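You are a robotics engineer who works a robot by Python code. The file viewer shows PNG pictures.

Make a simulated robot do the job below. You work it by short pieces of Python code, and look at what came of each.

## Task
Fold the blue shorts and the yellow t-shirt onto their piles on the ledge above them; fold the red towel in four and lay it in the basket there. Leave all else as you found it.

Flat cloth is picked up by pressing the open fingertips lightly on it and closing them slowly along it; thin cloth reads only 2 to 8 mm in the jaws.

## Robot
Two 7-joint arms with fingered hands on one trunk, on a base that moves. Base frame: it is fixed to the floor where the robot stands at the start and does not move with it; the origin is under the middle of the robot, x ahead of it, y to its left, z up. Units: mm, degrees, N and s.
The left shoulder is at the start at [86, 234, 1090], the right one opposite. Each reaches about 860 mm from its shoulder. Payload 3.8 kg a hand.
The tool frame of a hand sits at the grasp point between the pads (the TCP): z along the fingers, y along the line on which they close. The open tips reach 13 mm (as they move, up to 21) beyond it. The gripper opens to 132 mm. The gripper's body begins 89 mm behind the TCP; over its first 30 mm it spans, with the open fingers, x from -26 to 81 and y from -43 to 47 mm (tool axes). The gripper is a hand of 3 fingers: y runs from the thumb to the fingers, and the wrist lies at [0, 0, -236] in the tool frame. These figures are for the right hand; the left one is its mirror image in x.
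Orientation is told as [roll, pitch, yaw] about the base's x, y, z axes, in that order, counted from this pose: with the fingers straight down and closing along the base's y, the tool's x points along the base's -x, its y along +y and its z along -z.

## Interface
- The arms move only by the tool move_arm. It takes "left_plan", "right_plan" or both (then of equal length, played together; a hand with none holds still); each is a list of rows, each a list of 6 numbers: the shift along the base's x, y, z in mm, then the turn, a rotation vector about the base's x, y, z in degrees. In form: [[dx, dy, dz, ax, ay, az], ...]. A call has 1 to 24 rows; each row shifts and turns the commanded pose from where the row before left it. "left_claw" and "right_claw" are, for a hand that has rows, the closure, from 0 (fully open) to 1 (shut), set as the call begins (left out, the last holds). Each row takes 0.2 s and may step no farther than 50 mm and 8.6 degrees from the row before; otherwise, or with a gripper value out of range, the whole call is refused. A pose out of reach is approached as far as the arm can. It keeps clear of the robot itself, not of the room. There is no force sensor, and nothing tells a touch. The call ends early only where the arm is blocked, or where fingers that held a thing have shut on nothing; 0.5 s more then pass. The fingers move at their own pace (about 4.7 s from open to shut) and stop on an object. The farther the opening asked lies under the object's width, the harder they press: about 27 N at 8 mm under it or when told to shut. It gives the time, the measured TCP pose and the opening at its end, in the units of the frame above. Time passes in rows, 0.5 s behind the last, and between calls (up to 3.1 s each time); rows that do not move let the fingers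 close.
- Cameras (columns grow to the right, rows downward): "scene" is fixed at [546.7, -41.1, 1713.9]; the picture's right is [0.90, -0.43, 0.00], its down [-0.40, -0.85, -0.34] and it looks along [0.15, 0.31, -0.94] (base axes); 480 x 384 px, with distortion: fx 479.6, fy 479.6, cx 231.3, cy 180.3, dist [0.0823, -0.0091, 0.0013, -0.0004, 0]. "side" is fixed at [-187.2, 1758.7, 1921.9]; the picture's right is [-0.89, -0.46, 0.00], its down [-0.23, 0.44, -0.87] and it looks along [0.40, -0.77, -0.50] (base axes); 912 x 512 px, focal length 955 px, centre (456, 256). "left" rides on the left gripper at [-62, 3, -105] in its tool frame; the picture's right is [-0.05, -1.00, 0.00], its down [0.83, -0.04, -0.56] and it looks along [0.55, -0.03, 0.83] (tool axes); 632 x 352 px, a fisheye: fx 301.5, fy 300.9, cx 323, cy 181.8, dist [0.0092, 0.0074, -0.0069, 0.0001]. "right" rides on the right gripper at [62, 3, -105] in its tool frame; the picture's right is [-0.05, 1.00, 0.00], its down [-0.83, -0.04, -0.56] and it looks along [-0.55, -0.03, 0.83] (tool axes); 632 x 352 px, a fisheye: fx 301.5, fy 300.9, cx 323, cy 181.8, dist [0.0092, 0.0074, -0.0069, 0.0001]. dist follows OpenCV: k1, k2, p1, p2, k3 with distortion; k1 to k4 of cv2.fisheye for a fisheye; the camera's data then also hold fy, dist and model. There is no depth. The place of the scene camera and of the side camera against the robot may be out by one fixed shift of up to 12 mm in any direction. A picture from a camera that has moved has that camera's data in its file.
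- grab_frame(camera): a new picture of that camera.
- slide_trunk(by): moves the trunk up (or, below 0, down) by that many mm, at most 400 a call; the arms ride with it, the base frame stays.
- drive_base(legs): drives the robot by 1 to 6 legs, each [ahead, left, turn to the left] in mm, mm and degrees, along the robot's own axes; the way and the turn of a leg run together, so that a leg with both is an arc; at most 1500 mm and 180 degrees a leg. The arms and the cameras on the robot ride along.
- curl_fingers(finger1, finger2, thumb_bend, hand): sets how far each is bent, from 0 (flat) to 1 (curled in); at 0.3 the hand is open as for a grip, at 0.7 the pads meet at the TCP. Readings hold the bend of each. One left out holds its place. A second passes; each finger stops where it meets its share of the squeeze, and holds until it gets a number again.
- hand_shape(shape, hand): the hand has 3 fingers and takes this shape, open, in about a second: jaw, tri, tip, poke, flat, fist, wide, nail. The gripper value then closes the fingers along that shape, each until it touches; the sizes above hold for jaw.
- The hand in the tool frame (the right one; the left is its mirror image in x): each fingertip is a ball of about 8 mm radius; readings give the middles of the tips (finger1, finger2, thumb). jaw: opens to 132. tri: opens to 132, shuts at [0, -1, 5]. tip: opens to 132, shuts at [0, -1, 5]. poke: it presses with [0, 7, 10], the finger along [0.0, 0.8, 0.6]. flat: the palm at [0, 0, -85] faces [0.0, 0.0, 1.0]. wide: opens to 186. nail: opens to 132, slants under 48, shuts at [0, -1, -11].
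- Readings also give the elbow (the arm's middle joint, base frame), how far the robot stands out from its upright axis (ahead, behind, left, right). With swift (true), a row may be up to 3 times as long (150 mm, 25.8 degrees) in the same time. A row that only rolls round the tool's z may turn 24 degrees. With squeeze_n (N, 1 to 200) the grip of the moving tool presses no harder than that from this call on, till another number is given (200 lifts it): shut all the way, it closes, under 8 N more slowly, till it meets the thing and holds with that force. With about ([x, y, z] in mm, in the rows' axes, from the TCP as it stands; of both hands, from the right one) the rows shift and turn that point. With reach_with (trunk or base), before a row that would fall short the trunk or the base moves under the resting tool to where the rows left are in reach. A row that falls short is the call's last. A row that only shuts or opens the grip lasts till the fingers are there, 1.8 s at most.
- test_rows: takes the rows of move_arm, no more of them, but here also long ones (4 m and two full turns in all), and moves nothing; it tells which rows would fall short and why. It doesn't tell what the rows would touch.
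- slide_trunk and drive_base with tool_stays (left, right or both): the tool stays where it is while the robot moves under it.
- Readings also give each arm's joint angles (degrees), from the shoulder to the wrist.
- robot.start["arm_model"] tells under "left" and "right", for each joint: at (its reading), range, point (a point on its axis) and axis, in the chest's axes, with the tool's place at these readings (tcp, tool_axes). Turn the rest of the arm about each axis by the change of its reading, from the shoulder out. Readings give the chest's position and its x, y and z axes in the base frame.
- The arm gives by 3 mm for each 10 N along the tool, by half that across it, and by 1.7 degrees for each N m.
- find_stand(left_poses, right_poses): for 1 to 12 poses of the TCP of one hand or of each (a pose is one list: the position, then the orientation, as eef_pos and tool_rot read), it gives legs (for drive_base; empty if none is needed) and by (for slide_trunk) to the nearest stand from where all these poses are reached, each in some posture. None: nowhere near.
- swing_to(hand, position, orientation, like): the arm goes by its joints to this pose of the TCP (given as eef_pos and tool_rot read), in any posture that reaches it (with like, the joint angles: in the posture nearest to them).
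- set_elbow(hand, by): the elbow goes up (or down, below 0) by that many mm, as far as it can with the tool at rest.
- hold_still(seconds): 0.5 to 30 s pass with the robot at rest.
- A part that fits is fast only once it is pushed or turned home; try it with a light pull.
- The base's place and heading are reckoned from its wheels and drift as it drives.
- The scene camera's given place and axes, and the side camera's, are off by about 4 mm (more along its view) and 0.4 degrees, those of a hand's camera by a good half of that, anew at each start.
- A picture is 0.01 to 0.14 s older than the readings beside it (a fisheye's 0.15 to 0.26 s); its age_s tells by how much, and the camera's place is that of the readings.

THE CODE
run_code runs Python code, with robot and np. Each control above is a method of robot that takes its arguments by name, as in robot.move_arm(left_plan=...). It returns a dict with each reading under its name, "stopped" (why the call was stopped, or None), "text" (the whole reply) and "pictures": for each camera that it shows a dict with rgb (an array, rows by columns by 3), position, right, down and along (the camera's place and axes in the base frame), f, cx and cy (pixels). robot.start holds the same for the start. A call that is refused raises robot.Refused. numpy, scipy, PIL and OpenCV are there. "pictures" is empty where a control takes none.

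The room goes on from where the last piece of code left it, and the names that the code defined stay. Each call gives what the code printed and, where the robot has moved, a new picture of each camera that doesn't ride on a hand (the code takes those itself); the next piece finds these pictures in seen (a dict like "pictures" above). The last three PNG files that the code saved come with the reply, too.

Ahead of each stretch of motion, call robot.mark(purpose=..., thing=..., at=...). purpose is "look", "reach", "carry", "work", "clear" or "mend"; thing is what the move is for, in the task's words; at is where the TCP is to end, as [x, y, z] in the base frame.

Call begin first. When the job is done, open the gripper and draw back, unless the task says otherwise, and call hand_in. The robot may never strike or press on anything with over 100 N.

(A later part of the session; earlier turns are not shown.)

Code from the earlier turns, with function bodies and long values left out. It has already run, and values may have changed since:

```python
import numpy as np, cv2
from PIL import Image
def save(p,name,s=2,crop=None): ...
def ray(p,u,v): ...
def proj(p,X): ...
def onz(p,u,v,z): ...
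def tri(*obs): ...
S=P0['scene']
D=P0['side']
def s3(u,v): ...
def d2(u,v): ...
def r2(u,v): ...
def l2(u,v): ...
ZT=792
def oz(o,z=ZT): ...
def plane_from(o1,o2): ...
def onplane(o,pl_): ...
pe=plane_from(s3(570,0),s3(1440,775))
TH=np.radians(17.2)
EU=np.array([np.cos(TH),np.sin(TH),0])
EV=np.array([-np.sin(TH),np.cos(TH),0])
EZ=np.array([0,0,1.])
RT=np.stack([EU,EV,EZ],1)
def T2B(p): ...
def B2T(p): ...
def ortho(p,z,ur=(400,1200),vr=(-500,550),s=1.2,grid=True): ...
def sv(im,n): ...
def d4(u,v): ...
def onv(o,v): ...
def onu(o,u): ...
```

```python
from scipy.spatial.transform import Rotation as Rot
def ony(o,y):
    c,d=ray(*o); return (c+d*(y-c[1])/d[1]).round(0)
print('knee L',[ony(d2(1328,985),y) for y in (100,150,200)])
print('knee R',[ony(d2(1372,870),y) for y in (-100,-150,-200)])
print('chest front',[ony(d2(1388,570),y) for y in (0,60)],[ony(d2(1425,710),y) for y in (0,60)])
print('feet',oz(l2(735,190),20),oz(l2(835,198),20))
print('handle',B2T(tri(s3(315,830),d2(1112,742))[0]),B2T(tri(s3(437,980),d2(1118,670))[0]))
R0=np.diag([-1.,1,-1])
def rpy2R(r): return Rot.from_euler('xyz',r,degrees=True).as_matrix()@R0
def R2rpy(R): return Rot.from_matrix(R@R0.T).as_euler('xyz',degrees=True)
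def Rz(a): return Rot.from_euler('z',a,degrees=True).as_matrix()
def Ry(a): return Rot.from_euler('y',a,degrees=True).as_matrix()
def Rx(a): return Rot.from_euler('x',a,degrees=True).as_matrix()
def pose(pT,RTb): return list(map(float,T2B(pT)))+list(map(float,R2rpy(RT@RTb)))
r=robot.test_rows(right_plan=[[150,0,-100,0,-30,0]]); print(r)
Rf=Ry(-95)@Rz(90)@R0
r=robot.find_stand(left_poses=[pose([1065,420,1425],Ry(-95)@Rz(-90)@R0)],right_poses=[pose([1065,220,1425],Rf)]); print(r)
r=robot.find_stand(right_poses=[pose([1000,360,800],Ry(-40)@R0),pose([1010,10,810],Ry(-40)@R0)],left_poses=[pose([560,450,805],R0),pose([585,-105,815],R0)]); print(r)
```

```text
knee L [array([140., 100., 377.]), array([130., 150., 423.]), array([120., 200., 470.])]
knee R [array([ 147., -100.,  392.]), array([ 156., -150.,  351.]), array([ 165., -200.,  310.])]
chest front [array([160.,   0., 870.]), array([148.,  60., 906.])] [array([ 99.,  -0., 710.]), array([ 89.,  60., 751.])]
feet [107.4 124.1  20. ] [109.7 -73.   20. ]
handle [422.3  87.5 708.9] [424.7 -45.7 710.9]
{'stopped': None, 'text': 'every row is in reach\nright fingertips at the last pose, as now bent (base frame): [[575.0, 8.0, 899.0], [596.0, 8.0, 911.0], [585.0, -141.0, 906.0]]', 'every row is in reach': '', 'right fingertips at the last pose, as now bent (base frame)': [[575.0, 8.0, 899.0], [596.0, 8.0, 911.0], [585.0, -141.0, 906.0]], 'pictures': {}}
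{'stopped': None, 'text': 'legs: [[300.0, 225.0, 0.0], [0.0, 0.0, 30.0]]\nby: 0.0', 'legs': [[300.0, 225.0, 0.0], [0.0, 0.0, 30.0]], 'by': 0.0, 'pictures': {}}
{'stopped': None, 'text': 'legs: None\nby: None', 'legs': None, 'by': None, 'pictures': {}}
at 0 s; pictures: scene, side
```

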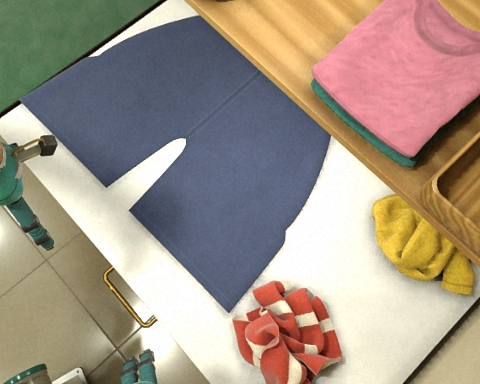

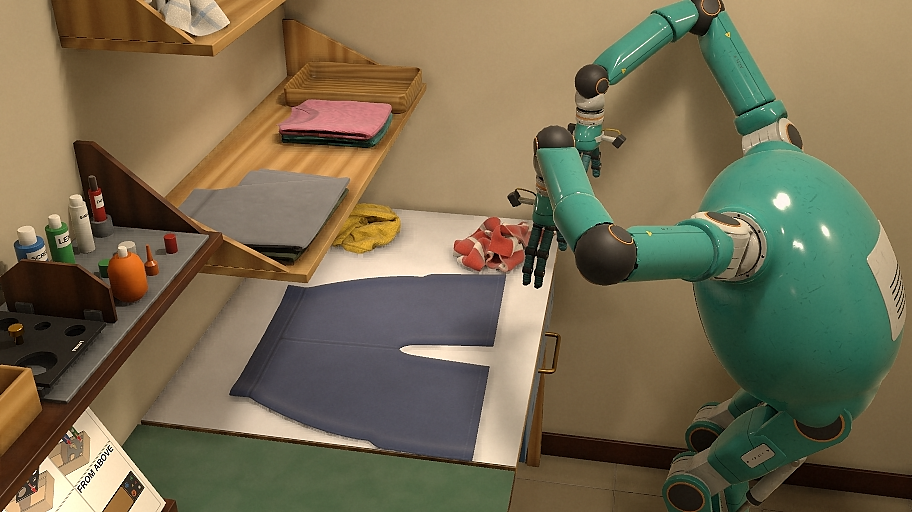

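```python
AM=robot.start['arm_model']
def rotm(ax,a):
    x,y,z=ax; c,s=np.cos(a),np.sin(a); C=1-c
    return np.array([[c+x*x*C,x*y*C-z*s,x*z*C+y*s],[y*x*C+z*s,c+y*y*C,y*z*C-x*s],[z*x*C-y*s,z*y*C+x*s,c+z*z*C]])
MOD={}
for h in ('left','right'):
    m=AM[h]; ax=np.array(m['axis']); ax/=np.linalg.norm(ax,axis=1)[:,None]
    MOD[h]=dict(at=np.array(m['at']),rng=np.array(m['range']),pt=np.array(m['point']),ax=ax,tcp=np.array(m['tcp']),R=Rot.from_matrix(np.array(m['tool_axes']).T).as_matrix())
def fk(h,q):
    m=MOD[h]; R=np.eye(3); t=np.zeros(3); P=[];A=[]
    for i in range(7):
        P.append(R@m['pt'][i]+t); A.append(R@m['ax'][i])
        Ri=rotm(m['ax'][i],np.radians(q[i]-m['at'][i])); ti=m['pt'][i]-Ri@m['pt'][i]
        t=R@ti+t; R=R@Ri
    return R@m['tcp']+t,R@m['R'],np.array(P),np.array(A)
def jac(p,P,A): return np.vstack([np.cross(A,p-P).T/300,A.T])
def ik(h,p,R,q0,it=60,qpref=None):
    q=np.array(q0,float); rng=MOD[h]['rng']
    for k in range(it):
        pp,RR,P,A=fk(h,q)
        e=np.r_[(p-pp)/300,Rot.from_matrix(R@RR.T).as_rotvec()]
        if np.linalg.norm(e)<1e-3 and (qpref is None or k>it//2): break
        J=jac(pp,P,A); W=np.ones(7)
        for _ in range(2):
            Jw=J*W; Jp=Jw.T@np.linalg.inv(Jw@Jw.T+1e-3*np.eye(6)); dq=W*(Jp@e)
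            if qpref is not None and k<it//2: 
                z=np.radians(qpref-q)*.2*W; dq+=z-W*(Jp@(J@z))
            bad=((q<=rng[:,0]+2.01)&(dq<0))|((q>=rng[:,1]-2.01)&(dq>0))
            if not bad.any(): break
            W[bad]=0
        dq=np.degrees(dq); dq*=min(1,20/max(np.abs(dq).max(),1e-9))
        q=np.clip(q+dq,rng[:,0]+2,rng[:,1]-2)
    pp,RR,P,A=fk(h,q)
    return q,np.linalg.norm(p-pp),np.degrees(np.linalg.norm(Rot.from_matrix(R@RR.T).as_rotvec()))
CH0=np.array(robot.start['chest position']); CA0=np.array(robot.start['chest axes']).T
def stand(u,v,hd,ch=CH0,ca=CA0):   # chest pose in table frame
    return np.array([u,v,0])+Rz(hd)@ch, Rz(hd)@ca
def sols(h,st,p,R,n=24,seed=0):
    c,A=st; pc=A.T@(np.array(p,float)-c); Rc=A.T@R; rs=np.random.RandomState(seed); out=[]; rng=MOD[h]['rng']
    for i in range(n):
        q0=np.array([rs.uniform(0,160),rs.uniform(0,110),rs.uniform(-130,60),rs.uniform(30,120),rs.uniform(-120,120),rs.uniform(-90,90),rs.uniform(-150,150)])
        q,e,a=ik(h,pc,Rc,q0)
        if e<2 and a<1:
            P=fk(h,q)[2]; out.append((q.round(0),(A@P[3]+c).round(0),(A@P[5]+c).round(0)))
    return out
def ori(z,y):
    z=np.array(z,float); z/=np.linalg.norm(z); y=np.array(y,float); y-=z*(y@z); y/=np.linalg.norm(y)
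    return np.stack([np.cross(y,z),y,z],1)
import time
t=time.time()
st=stand(230,280,-17)
for nm,h,p,R in [('L start','left',[990,365,805],Ry(-22)@R0),('L end','left',[1005,0,815],Ry(-30)@Rz(0)@R0),('R start','right',[565,445,805],Rz(180)@R0),('R end','right',[590,-110,815],Rz(180)@R0)]:
    print(nm)
    for s in sorted(sols(h,st,p,R),key=lambda s:s[1][2])[::3]: print('  ',*s)
print(time.time()-t)
```

```text
L start
   [ 79.  11.  29.  71. -15. -99.  94.] [633. 395. 896.] [ 901.  365. 1024.]
   [ 86.   1.  48.  72. -33. -94.  82.] [623. 341. 918.] [ 902.  365. 1024.]
   [ 92.  -3.  61.  72. -43. -89.  76.] [619. 313. 940.] [ 901.  365. 1024.]
   [ 90.  58. -57.  72.  63. -76. 142.] [ 687.  573. 1027.] [ 901.  365. 1024.]
   [112.  62. -97.  72. -96.  58. -32.] [ 693.  561. 1113.] [ 901.  365. 1024.]
   [ 119.   60. -111.   72.  -88.   51.  -32.] [ 694.  546. 1140.] [ 901.  365. 1024.]
L end
R start
   [  93.  -19.  -54.   75. -130.  113.   -9.] [499. 170. 943.] [ 565.  445. 1041.]
   [141.  -7. -97.  76. -67.  65.  -2.] [ 529.  172. 1158.] [ 565.  445. 1041.]
   [ 164.  -14. -118.   75.  -25.   47.  -23.] [ 462.  234. 1227.] [ 565.  445. 1041.]
R end
   [  60.   60.  -20.  115. -107.  113.  -55.] [ 347. -248.  944.] [ 590. -110. 1051.]
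   [  63.   65.  -27.  116. -103.  107.  -53.] [ 344. -261.  973.] [ 590. -110. 1051.]
   [ 80.  78. -52. 116.  86. -89. 130.] [ 343. -278. 1058.] [ 590. -110. 1051.]
   [ 119.   83. -103.  117.  -84.   68.  -51.] [ 358. -263. 1161.] [ 590. -110. 1051.]
   [-33. 145.  42. 108. 114. -52. 120.] [ 366. -206. 1225.] [ 590. -110. 1051.]
   [ 150.   71. -145.  116.  -70.   46.  -56.] [ 390. -210. 1250.] [ 590. -110. 1051.]
1.9879481792449951
at 0 s; pictures: none, as the robot has not moved
```

```python
LAST=robot.start
OFF=np.zeros(3)   # true table coords = told table coords + OFF
def cur(h,r=None):
    r=r or LAST
    return B2T(r[h+'_eef_pos'])+OFF, RT.T@rpy2R(r[h+'_tool_rot'])
def rep(r,hands=('left','right')):
    global LAST
    LAST=r
    if r['stopped']: print('STOPPED',r['stopped'])
    for h in hands:
        p,R=cur(h)
        print(h,'T',p.round(1),'z',np.round(R[:,2],2).tolist(),'y',np.round(R[:,1],2).tolist(),'open',r[h+'_opening'],'elbow',(B2T(r[h+'_elbow'])+OFF).round(0),'q',np.round(r[h+'_joint angles']).astype(int).tolist())
    print('t',r['time_s'],'base',r['robot x, y, heading'],'chest',r['chest position'])
def mark(purpose,thing,pT): robot.mark(purpose=purpose,thing=thing,at=[float(round(x,1)) for x in T2B(np.array(pT,float)-OFF)])
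mark('reach','blue shorts',[985,345,815])
b=T2B([232,235,0]); print(b)
r=robot.drive_base(legs=[[float(b[0]),float(b[1]),0]]); rep(r); print(r['text'])
```

```text
[152.1 293.1   0. ]
left T [ 667.9  401.  1008. ] z [0.0, 0.01, -1.0] y [0.3, 0.95, 0.01] open 131.8 elbow [ 561.  673. 1189.] q [123, 101, -70, 127, -63, 98, -33]
right T [ 620.3   38.  1009.6] z [0.0, 0.0, -1.0] y [0.3, 0.96, 0.0] open 131.8 elbow [ 402. -138. 1351.] q [170, 50, -127, 107, -40, 65, 150]
t 3.5 base [145.1, 286.0, 0.0] chest [188.3, 285.1, 1079.4]
time_s: 3.5
left_eef_pos: [519.4, 580.6, 1008.0]
left_tool_rot: [0.4, 0.0, -0.2]
left_opening: 131.8
left_shape: jaw
left_bend: [0.3, 0.3, 0.3]
left_fingertips: [[-11.9, 74.0, 5.3], [12.5, 74.0, 5.0], [-0.1, -75.2, 3.4]]
left_joint angles: [122.8, 100.7, -70.1, 127.1, -63.2, 98.5, -33.4]
left_elbow: [336.9, 809.0, 1188.9]
right_eef_pos: [581.3, 219.7, 1009.6]
right_tool_rot: [0.1, 0.0, 0.0]
right_opening: 131.8
right_shape: jaw
right_bend: [0.3, 0.3, 0.3]
right_fingertips: [[11.7, 73.8, 5.4], [-11.6, 74.5, 5.4], [-0.8, -75.5, 3.8]]
right_joint angles: [169.7, 50.2, -126.9, 107.1, -40.3, 65.1, 149.9]
right_elbow: [424.3, -12.8, 1351.2]
trunk travel left (down, up): [-380.0, 102.0]
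robot x, y, heading: [145.1, 286.0, 0.0]
stands out: [480.0, 280.0, 590.0, 370.0]
chest position: [188.3, 285.1, 1079.4]
chest axes: [[0.8967, 0.0009, -0.4426], [-0.0011, 1.0, -0.0002], [0.4426, 0.0006, 0.8967]]
at 3 s; pictures: scene, side
```

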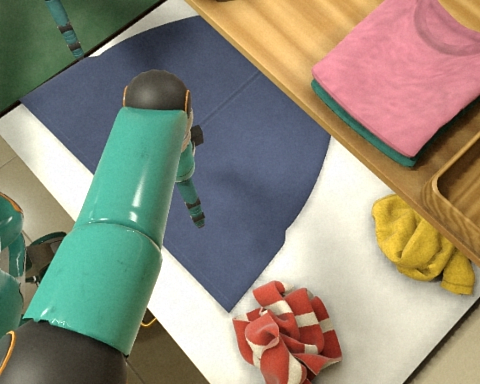

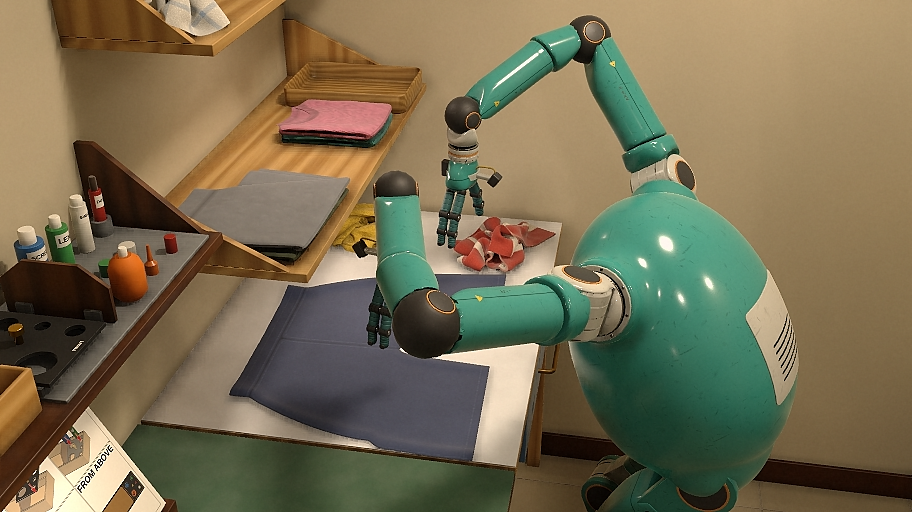

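```python
def cam(c):
    p=dict(robot.grab_frame(camera=c)['pictures'][c])
    if c in('left','right'): p['position']=np.array(p['position'])+T2B(OFF)
    return p
pl1=cam('left'); pr1=cam('right')
sv(ortho(pr1,ZT),'o1.png'); sv(ortho(pl1,ZT),'o2.png')
Image.fromarray(np.vstack([pl1['rgb'],pr1['rgb']])).resize((1264,1408),Image.BICUBIC).save('hands.png')
```

```text
at 3 s; pictures: o1.png, o2.png, hands.png
```

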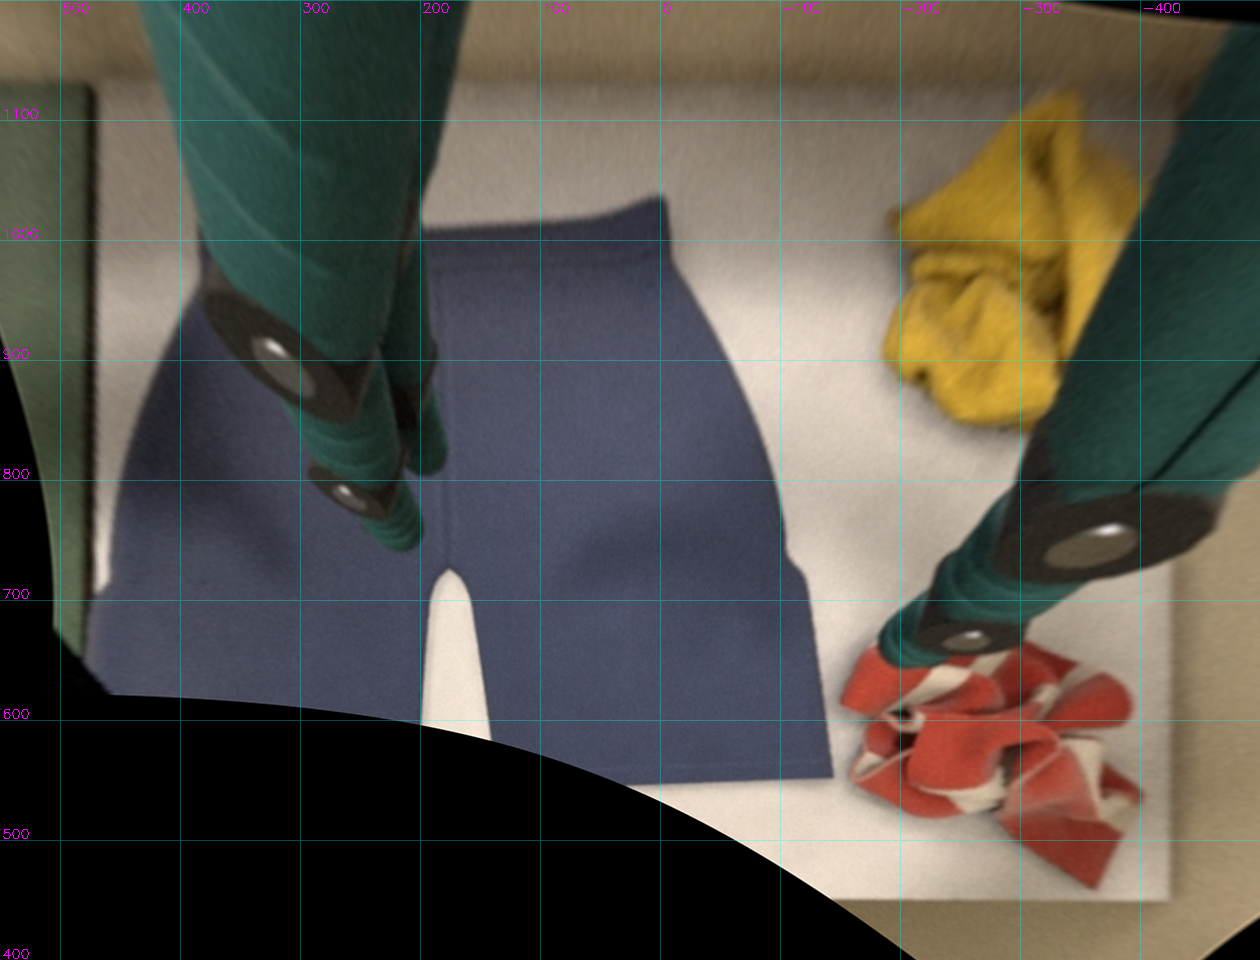

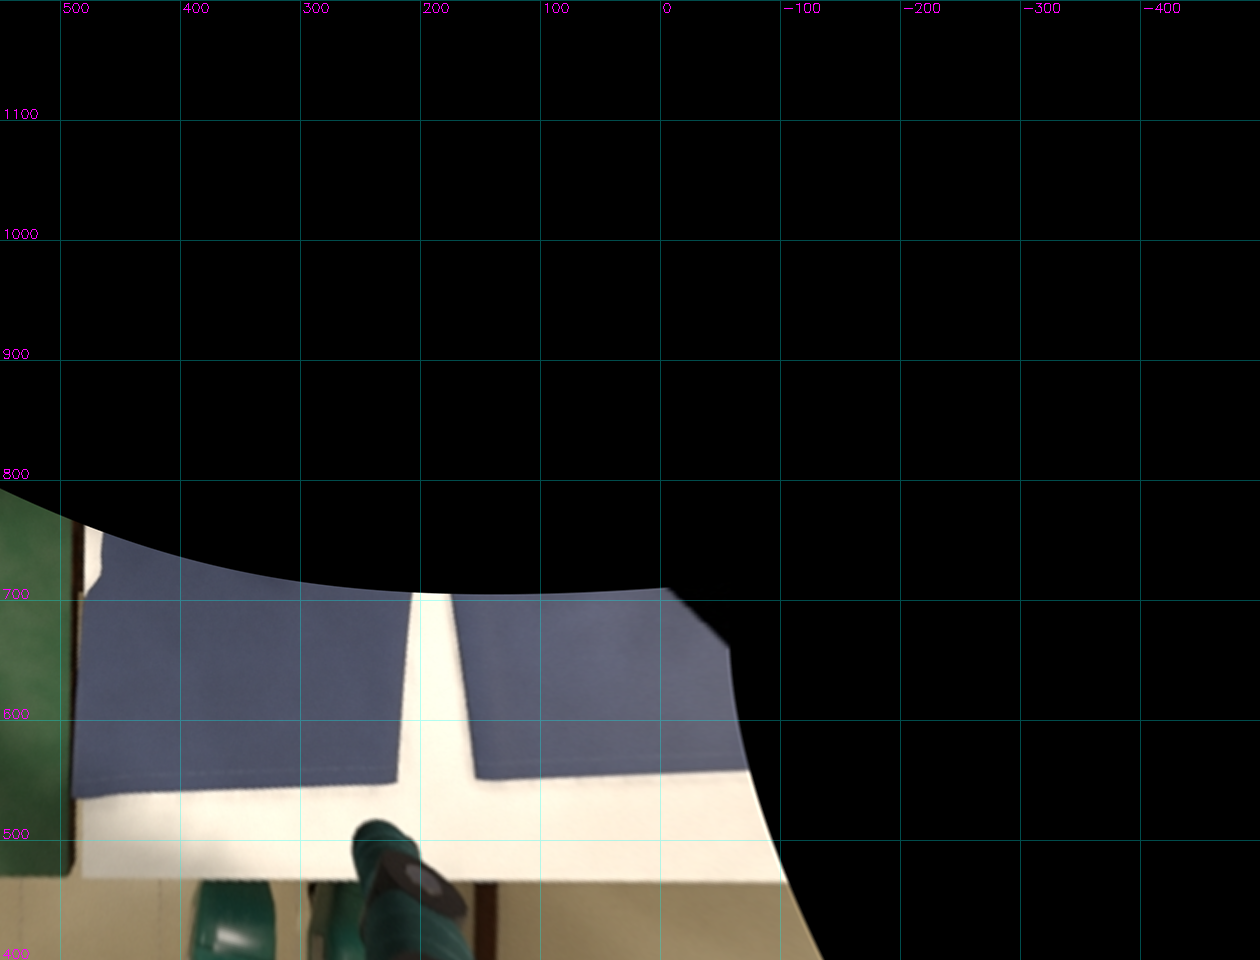

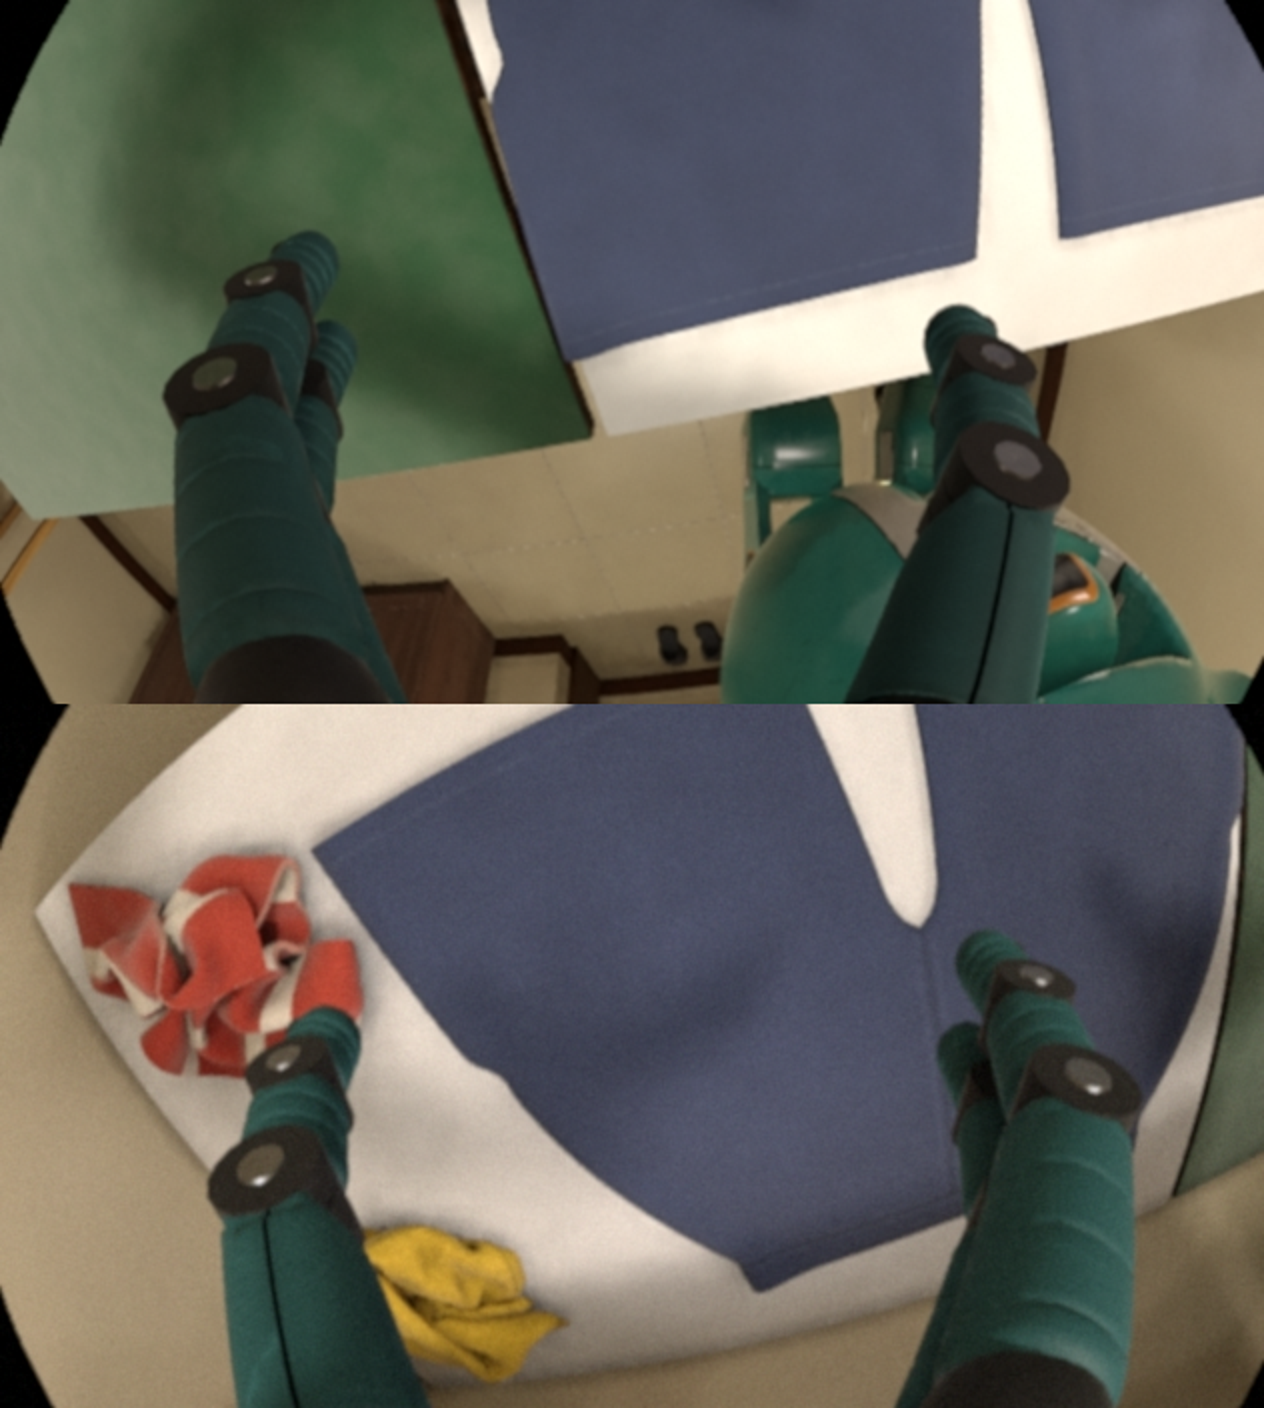

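```python
from scipy.interpolate import PchipInterpolator, CubicSpline
from scipy.spatial.transform import RotationSpline, Slerp
CMD={}
def resample(wps,ts,n,ease=True):
    s=np.linspace(0,1,n+1)
    if ease: s=0.55*s+0.45*(1-np.cos(np.pi*s))/2
    s=np.clip(s,0,1)
    P=np.array([w[0] for w in wps],float); Rs=Rot.from_matrix(np.array([w[1] for w in wps]))
    pp=PchipInterpolator(ts,P)(s) if len(wps)>2 else P[0]+np.outer(s,P[1]-P[0])
    rr=Slerp(ts,Rs)(s).as_matrix()
    return list(zip(pp,rr))
def rows_of(ps):
    out=[]
    for (p0,Ra),(p1,Rb) in zip(ps[:-1],ps[1:]):
        out.append([float(x) for x in np.r_[T2B(np.array(p1)-np.array(p0)),T2B(Rot.from_matrix(Rb@Ra.T).as_rotvec(degrees=True))]])
    return out
def plan(L=None,R=None,ts=None,step=45,ang=8.3,nmin=1,ease=True,frm='meas'):
    W={}
    for h,w in (('left',L),('right',R)):
        if w is None: continue
        st=CMD[h] if (frm=='cmd' and h in CMD) else cur(h)
        ww=[st]
        for p,o in w: ww.append((np.array(p,float) if p is not None else ww[-1][0],o if o is not None else ww[-1][1]))
        W[h]=ww
    TS={}
    same=len({len(w) for w in W.values()})==1
    def dur(w): return np.array([max(np.linalg.norm(b[0]-a[0])/step,np.degrees(Rot.from_matrix(b[1]@a[1].T).magnitude())/ang,1e-2) for a,b in zip(w[:-1],w[1:])])
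    for h,w in W.items():
        d=np.max([dur(x) for x in W.values()],0) if same else dur(w)
        TS[h]=np.r_[0,np.cumsum(d)/d.sum()] if ts is None else np.array(ts,float); TS[h][-1]=1
    for n in range(nmin,200):
        PS={h:resample(w,TS[h],n,ease) for h,w in W.items()}
        RW={h:rows_of(p) for h,p in PS.items()}
        a=np.vstack(list(RW.values()))
        if np.linalg.norm(a[:,:3],axis=1).max()<=step and np.linalg.norm(a[:,3:],axis=1).max()<=ang: break
    return PS
def test(PS):
    RW={h+'_plan':rows_of(p) for h,p in PS.items()}
    n=len(next(iter(RW.values())))
    if n>24:
        idx=np.unique(np.linspace(0,n,25).round().astype(int)); RW={h+'_plan':rows_of([p[i] for i in idx]) for h,p in PS.items()}
    t=robot.test_rows(**RW)['text']; print(n,'rows:',' | '.join(l for l in t.split('\n') if 'fingertips' not in l)); return t
def run(PS,lc=None,rc=None,quiet=False,**kw):
    RW={h:rows_of(p) for h,p in PS.items()}; n=len(next(iter(RW.values())))
    k=int(np.ceil(n/24)); m=int(np.ceil(n/k))
    for i in range(0,n,m):
        a={h+'_plan':RW[h][i:i+m] for h in RW}
        if i==0:
            if lc is not None: a['left_claw']=lc
            if rc is not None: a['right_claw']=rc
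        r=robot.move_arm(**a,**kw)
        globals()['LAST']=r
        for h in PS: CMD[h]=PS[h][min(i+m,n)]
        if r['stopped']: break
    if not quiet or r['stopped']: rep(r,tuple(PS))
    return r
np.set_printoptions(precision=2)
def Lori(pitch=0,yaw=0,roll=0): return Rz(yaw)@Rx(roll)@Ry(-pitch)@R0   # pitch>0: fingers ahead; roll>0: fingers to the left
YU=ori([0,0,-1],[-1,0,0])     # closing along u, fingers towards the robot
print(Lori(20,0,0)[:,2],(Rx(20)@YU)[:,2])
PS=plan(L=[([745,365,865],Lori(35))],R=[([590,250,890],Rx(20)@YU)])
test(PS)
mark('reach','blue shorts',[985,345,815])
r=run(PS,lc=0.5,rc=0.5)
print(r['left_fingertips'],r['right_fingertips'],r['left_bend'])
```

```text
[ 0.34  0.   -0.94] [ 0.    0.34 -0.94]
17 rows: every row is in reach
left T [745.  365.6 865.5] z [0.57, -0.0, -0.82] y [0.0, 1.0, -0.0] open 65.8 elbow [ 593.  660. 1007.] q [56, 76, -27, 144, -131, 100, -4]
right T [589.7 250.4 890. ] z [-0.0, 0.34, -0.94] y [-1.0, 0.0, 0.0] open 65.5 elbow [ 529. -107. 1206.] q [135, 35, -94, 111, -71, 50, 82]
t 7.4 base [145.2, 286.1, 0.0] chest [187.6, 285.3, 1080.0]
[[-12.4, 41.8, 4.9], [12.6, 41.2, 4.9], [-0.5, -42.1, 3.9]] [[11.9, 40.6, 5.6], [-12.1, 40.9, 5.8], [-0.3, -41.8, 4.2]] [0.5, 0.5, 0.5]
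at 7 s; pictures: scene, side
```

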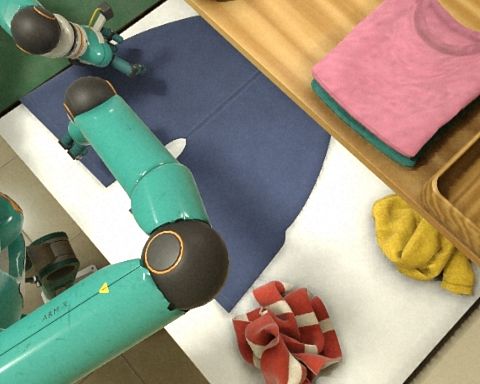

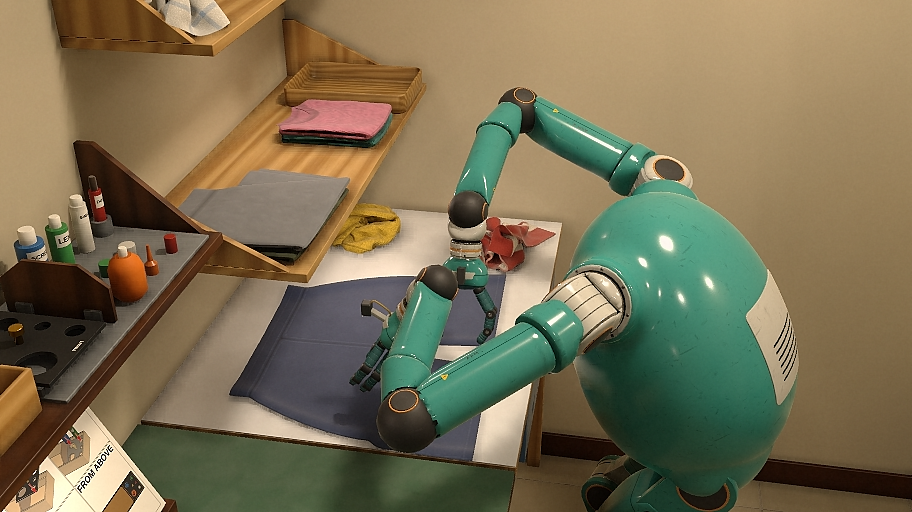

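```python
PS=plan(L=[([905,342,840],Lori(28))],R=[([582,360,855],Rx(20)@YU)])
r=run(PS)
print(r['text'])
pl1=cam('left'); pr1=cam('right')
Image.fromarray(np.vstack([pl1['rgb'],pr1['rgb']])).resize((1264,1408),Image.BICUBIC).save('hands.png')
sv(np.hstack([ortho(pl1,ZT,ur=(800,1100),vr=(200,520),s=2),ortho(pr1,ZT,ur=(450,750),vr=(220,540),s=2)]),'o1.png')
```

```text
left T [905.1 341.  839.7] z [0.47, 0.0, -0.88] y [-0.0, 1.0, -0.0] open 65.8 elbow [643. 591. 989.] q [71, 64, -34, 103, -129, 90, -28]
right T [581.8 359.7 854.9] z [0.0, 0.34, -0.94] y [-1.0, -0.01, -0.0] open 65.5 elbow [ 551.    0. 1180.] q [136, 15, -94, 97, -74, 48, 89]
t 8.9 base [145.2, 286.1, 0.0] chest [187.7, 285.3, 1079.9]
time_s: 8.9
left_eef_pos: [763.8, 593.4, 839.7]
left_tool_rot: [-0.1, -27.9, 17.5]
left_opening: 65.8
left_shape: jaw
left_bend: [0.5, 0.5, 0.5]
left_fingertips: [[-12.4, 41.8, 4.9], [12.6, 41.2, 4.9], [-0.5, -42.1, 3.9]]
left_joint angles: [70.9, 64.4, -34.1, 103.2, -128.9, 90.0, -28.3]
left_elbow: [439.0, 755.0, 989.0]
right_eef_pos: [449.4, 515.6, 854.9]
right_tool_rot: [-0.3, -20.0, 107.6]
right_opening: 65.5
right_shape: jaw
right_bend: [0.5, 0.5, 0.5]
right_fingertips: [[11.9, 40.6, 5.6], [-12.1, 40.9, 5.8], [-0.3, -41.8, 4.2]]
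right_joint angles: [135.9, 14.6, -93.8, 97.4, -74.2, 48.1, 89.0]
right_elbow: [525.8, 163.2, 1180.3]
left joints allow a turn about the tool's z of: [150.0, -230.0]
right joints allow a turn about the tool's z of: [140.0, -260.0]
trunk travel left (down, up): [-380.0, 102.0]
robot x, y, heading: [145.2, 286.1, 0.0]
stands out: [650.0, 280.0, 540.0, 310.0]
chest position: [187.7, 285.3, 1079.9]
chest axes: [[0.8974, 0.001, -0.4413], [-0.0011, 1.0, 0.0001], [0.4413, 0.0004, 0.8974]]
at 9 s; pictures: scene, side, hands.png, o1.png
```

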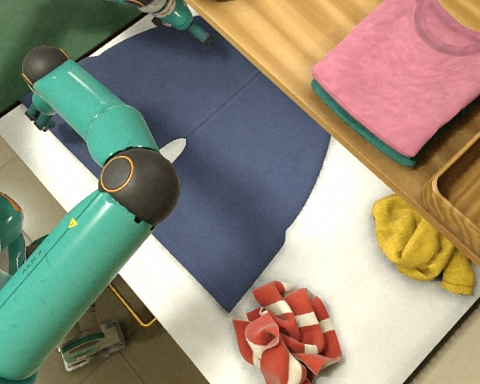

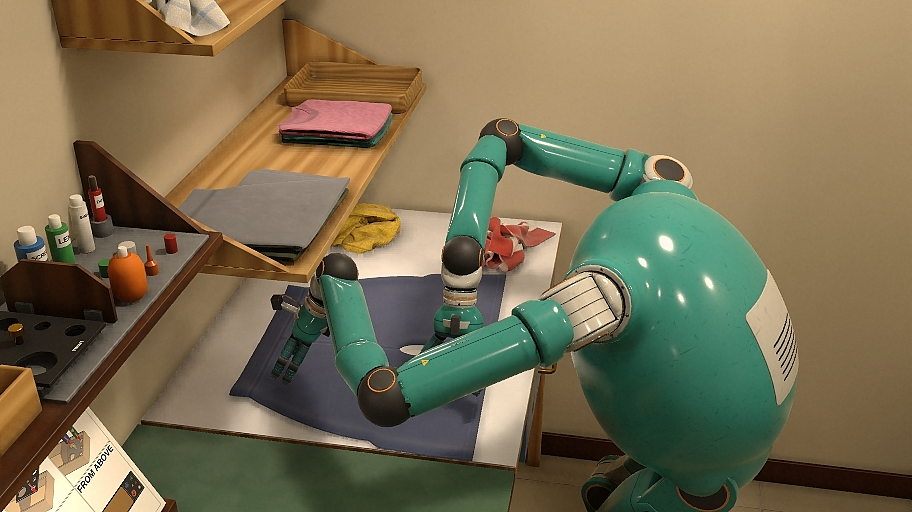

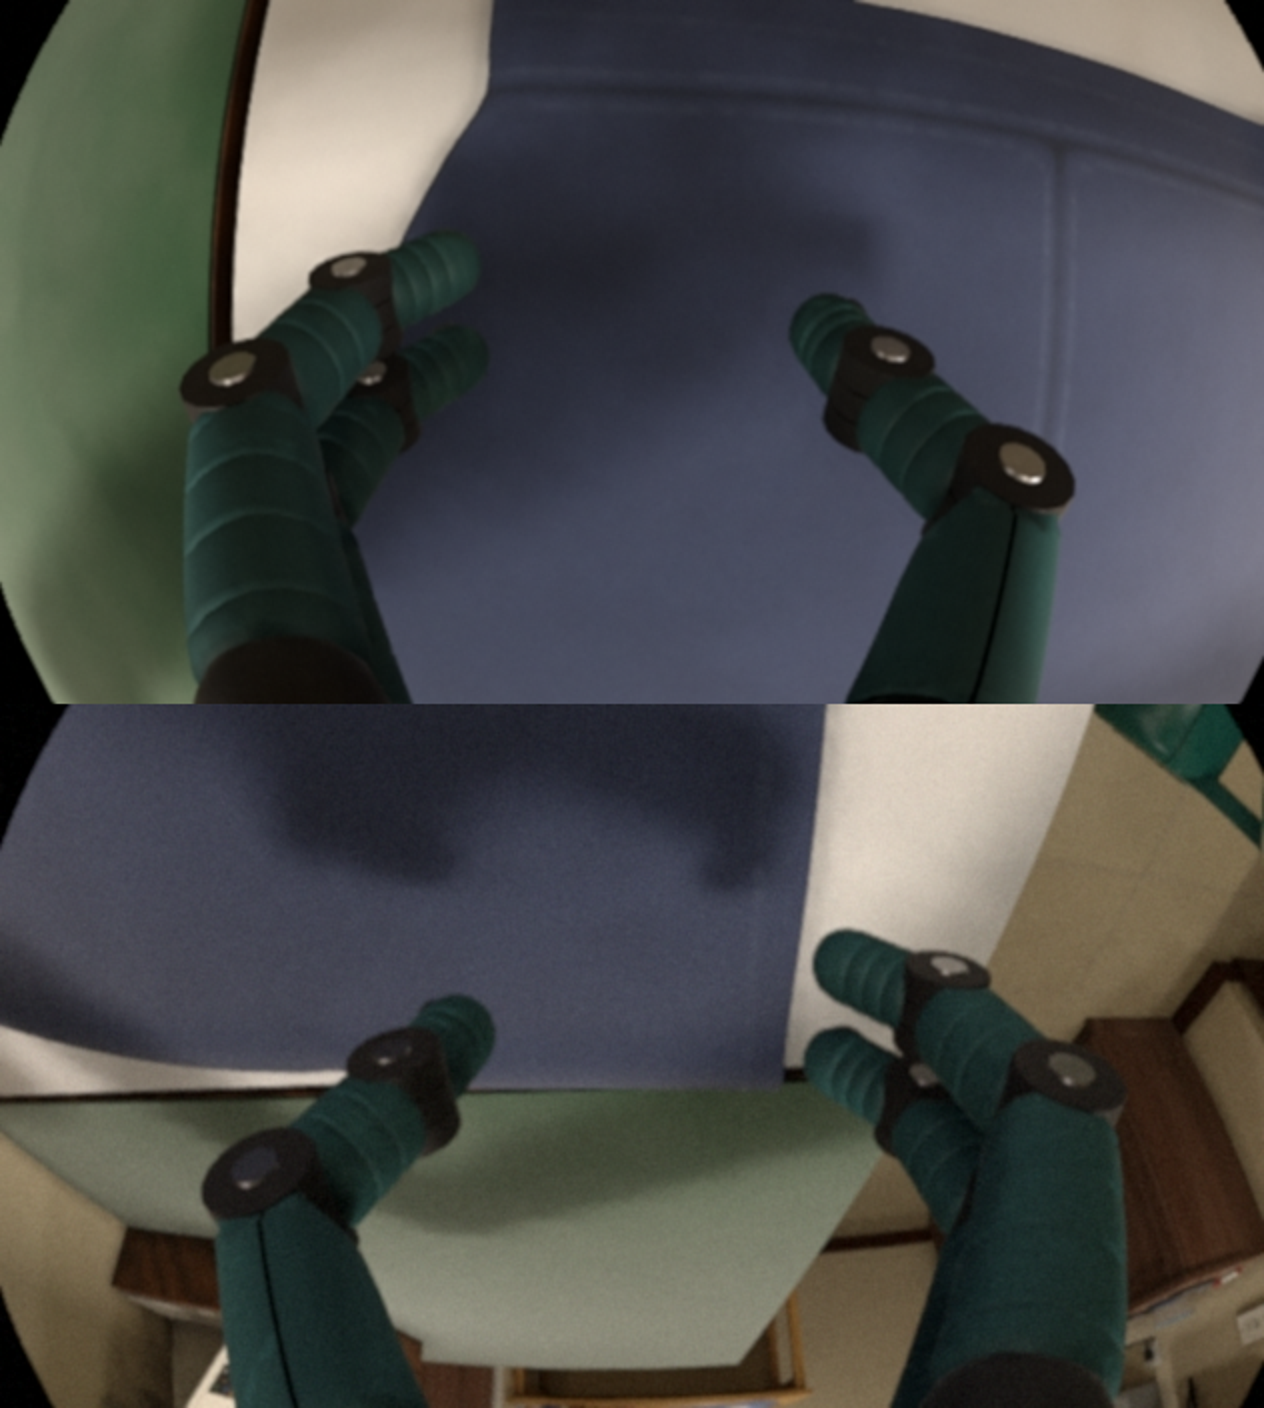

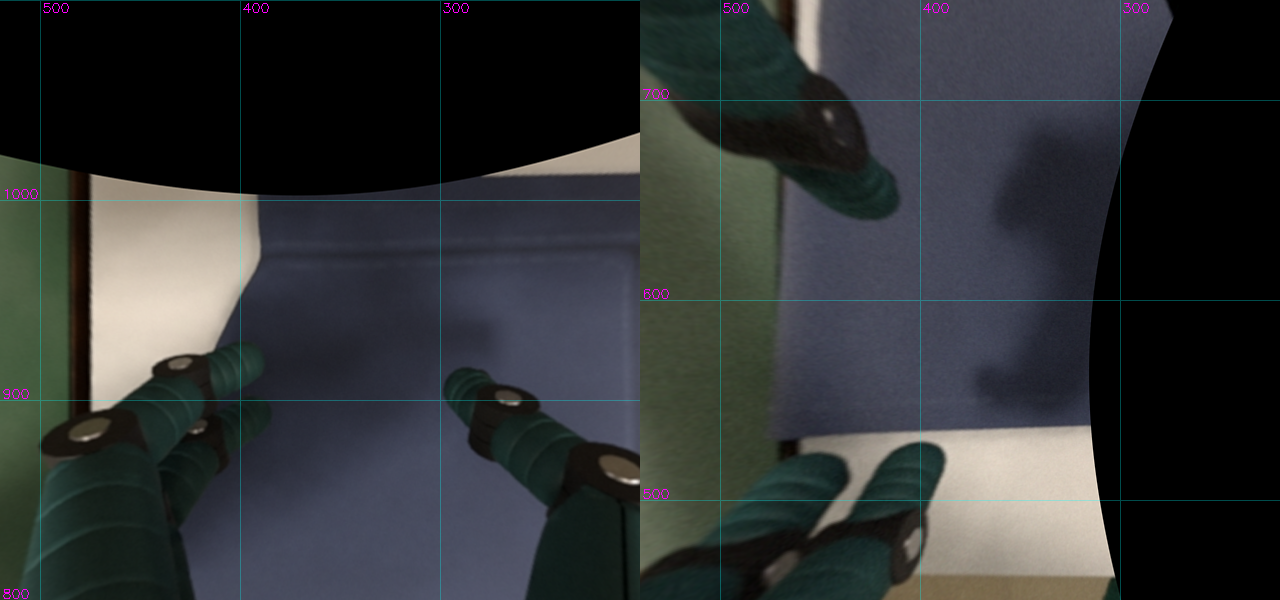

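```python
OFF=np.array([0,0,9.])
def tips(c):
    y=8.3+66*(1-c); return np.array([[12.2,y,5.2],[-12.2,y,5.2],[0,-y-.8,4.0]])
def level(R,c,lim=10):
    y=R[:,1]; ax=np.cross(y,EZ); ax/=np.linalg.norm(ax); best=None
    for a in np.arange(-lim,lim+.01,.1):
        Rn=rotm(ax,np.radians(a))@R; t=tips(c)@Rn.T; e=abs(min(t[0,2],t[1,2])-t[2,2])
        if best is None or e<best[0]: best=(e,Rn)
    return best[1]
def low(R,c): return -(tips(c)@R.T)[:,2].min()+8     # TCP height above the lowest tip's underside
RL=level(Lori(20),.5); RR=level(Rx(20)@YU,.5)
print(low(RL,.5),low(RR,.5),tips(.5)@RL.T,tips(.5)@RR.T)
PS=plan(L=[([992,337,792+low(RL,.5)+10],RL)],R=[([582,457,792+low(RR,.5)+10],RR)])
test(PS)
r=run(PS)
print(r['left_fingertips'],r['right_fingertips'],CMD['left'][0],CMD['right'][0])
pl1=cam('left'); pr1=cam('right')
Image.fromarray(np.vstack([pl1['rgb'],pr1['rgb']])).resize((1264,1408),Image.BICUBIC).save('hands.png')
sv(np.hstack([ortho(pl1,ZT,ur=(800,1100),vr=(200,520),s=2),ortho(pr1,ZT,ur=(450,750),vr=(220,540),s=2)]),'o1.png')
```

```text
14.447922959443972 14.447922959443972 [[ -9.69  41.79  -6.45]
 [ 13.24  41.26   1.88]
 [  1.37 -41.78  -6.39]] [[-41.79  -9.69  -6.45]
 [-41.26  13.24   1.88]
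 [ 41.78   1.37  -6.39]]
3 rows: every row is in reach
left T [991.5 336.7 816.4] z [0.34, 0.07, -0.94] y [-0.0, 1.0, 0.07] open 65.8 elbow [ 680.  508. 1006.] q [84, 52, -41, 68, -128, 86, -47]
right T [581.8 457.4 816.3] z [-0.06, 0.34, -0.94] y [-1.0, -0.0, 0.07] open 65.5 elbow [ 541.   96. 1125.] q [131, -5, -92, 72, -70, 52, 82]
t 10.0 base [145.2, 286.1, 0.0] chest [187.8, 285.1, 1079.9]
[[-12.4, 41.8, 4.9], [12.6, 41.2, 4.9], [-0.5, -42.1, 3.9]] [[11.9, 40.6, 5.6], [-12.1, 40.9, 5.8], [-0.3, -41.8, 4.2]] [992.   337.   816.45] [582.   457.   816.45]
at 10 s; pictures: scene, side, hands.png, o1.png
```

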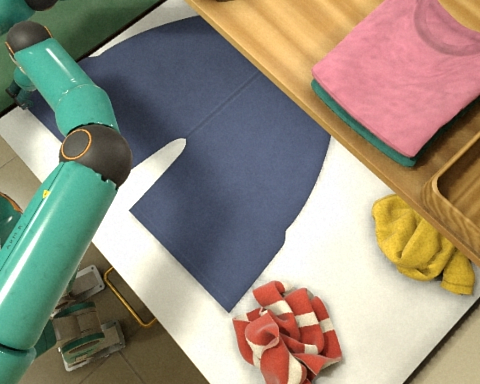

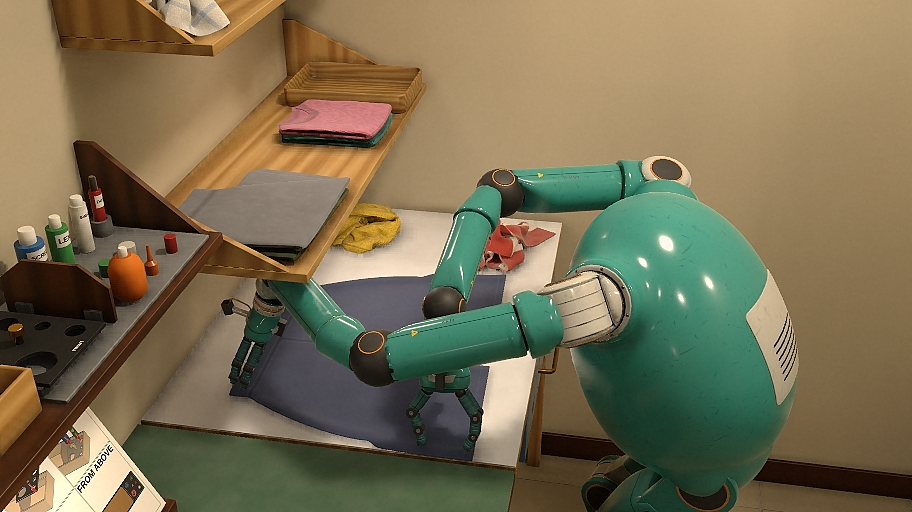

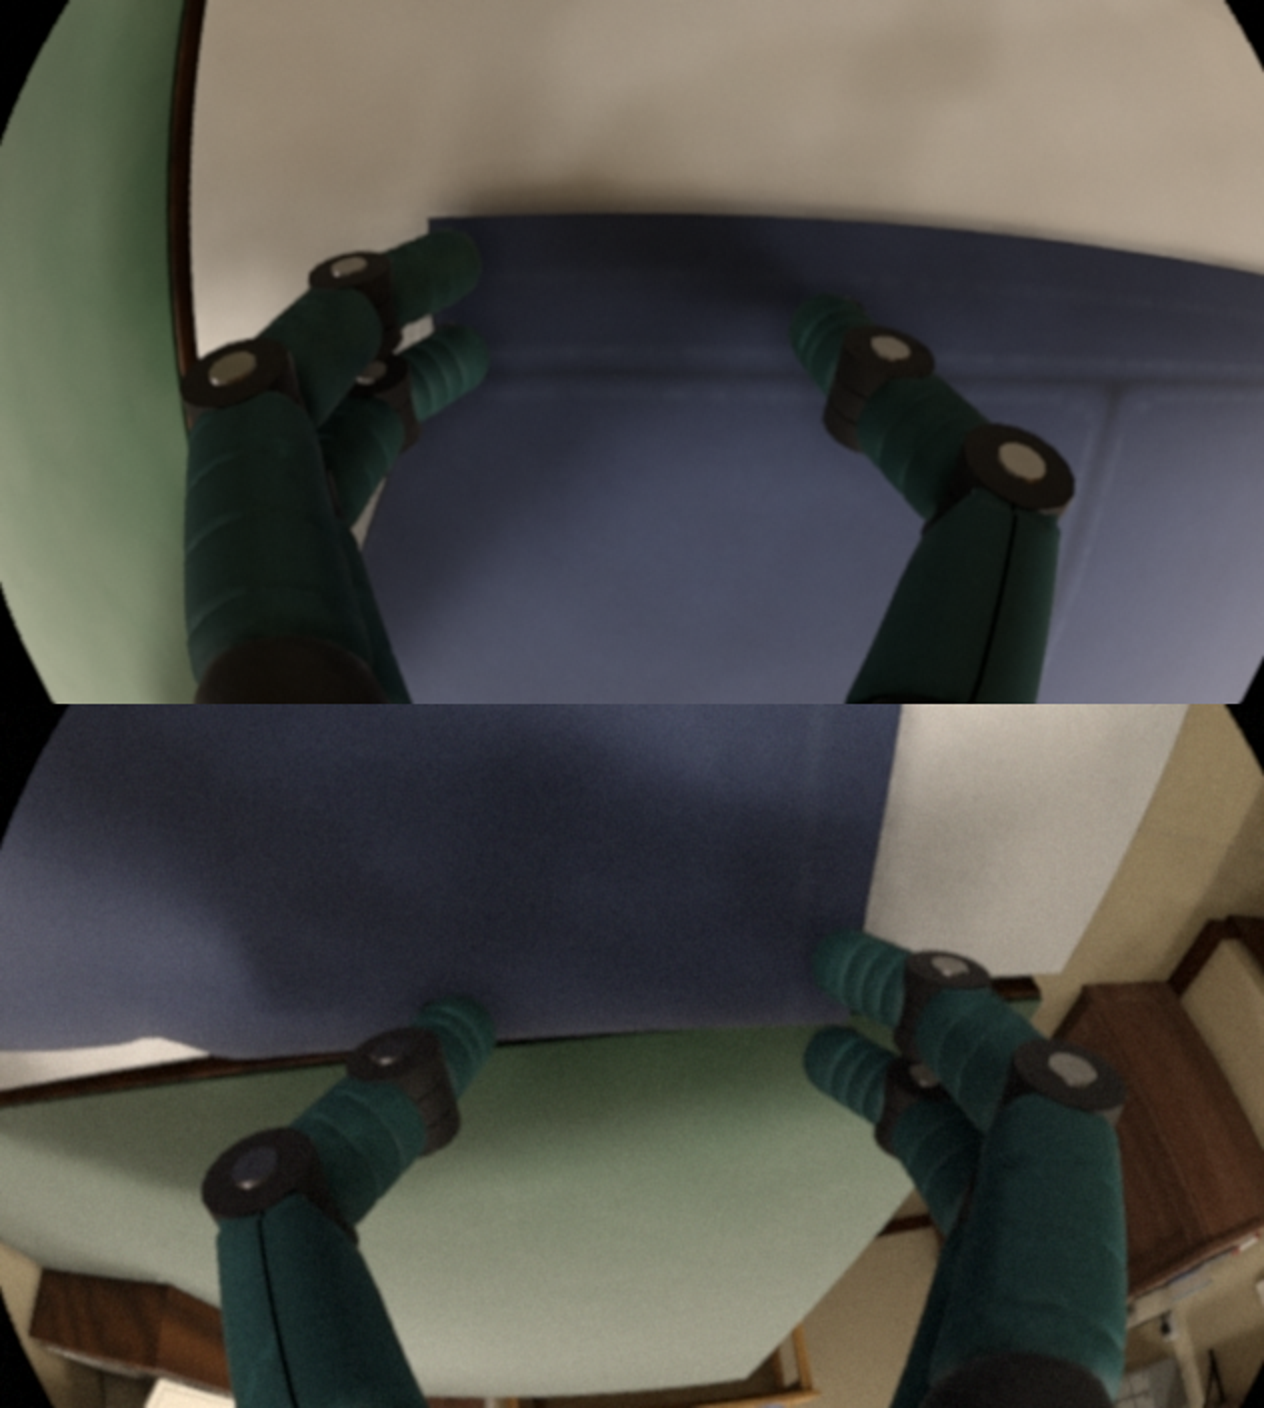

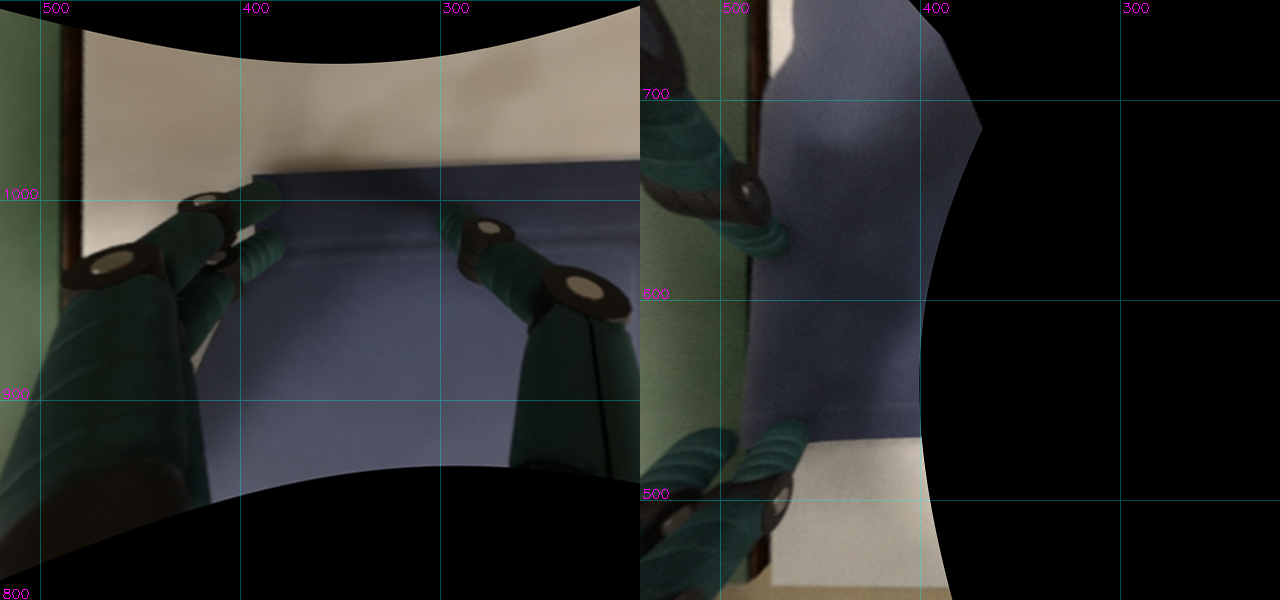

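```python
def nudge(dL=None,dR=None,n=1,**kw):
    PS={}
    for h,d in(('left',dL),('right',dR)):
        if d is not None:
            p,R=CMD[h]; PS[h]=[(p+np.array(d,float)*i/n,R) for i in range(n+1)]
    r=run(PS,quiet=True,**kw)
    for h in PS:
        p,R=cur(h); print(h,'cmd',CMD[h][0].round(1),'err',(p-CMD[h][0]).round(1),'rot',Rot.from_matrix(R@CMD[h][1].T).as_rotvec(degrees=True).round(1),r[h+'_fingertips'],r[h+'_opening'])
    return r
for dz in(-7,-4):
    r=nudge([0,0,dz],[0,0,dz])
```

```text
left cmd [992.  337.  809.4] err [-0.2  0.7 -1.1] rot [ 0.3 -0.1  0.1] [[-12.4, 41.8, 4.9], [12.6, 41.2, 4.9], [-0.5, -42.1, 3.9]] 65.8
right cmd [582.  457.  809.4] err [ 0.   0.5 -0.2] rot [0.1 0.2 0.1] [[11.9, 40.6, 5.6], [-12.1, 40.9, 5.8], [-0.3, -41.8, 4.2]] 65.5
left cmd [992.  337.  805.4] err [-0.2  0.4 -0. ] rot [ 0.3 -0.2  0.1] [[-12.4, 41.8, 4.9], [12.6, 41.2, 4.9], [-0.5, -42.1, 3.9]] 65.5
right cmd [582.  457.  805.4] err [0.2 0.4 2.6] rot [ 0.2 -0.1  0.1] [[11.9, 40.6, 5.6], [-12.1, 40.9, 5.8], [-0.3, -41.8, 4.2]] 65.3
at 11 s; pictures: scene, side
```

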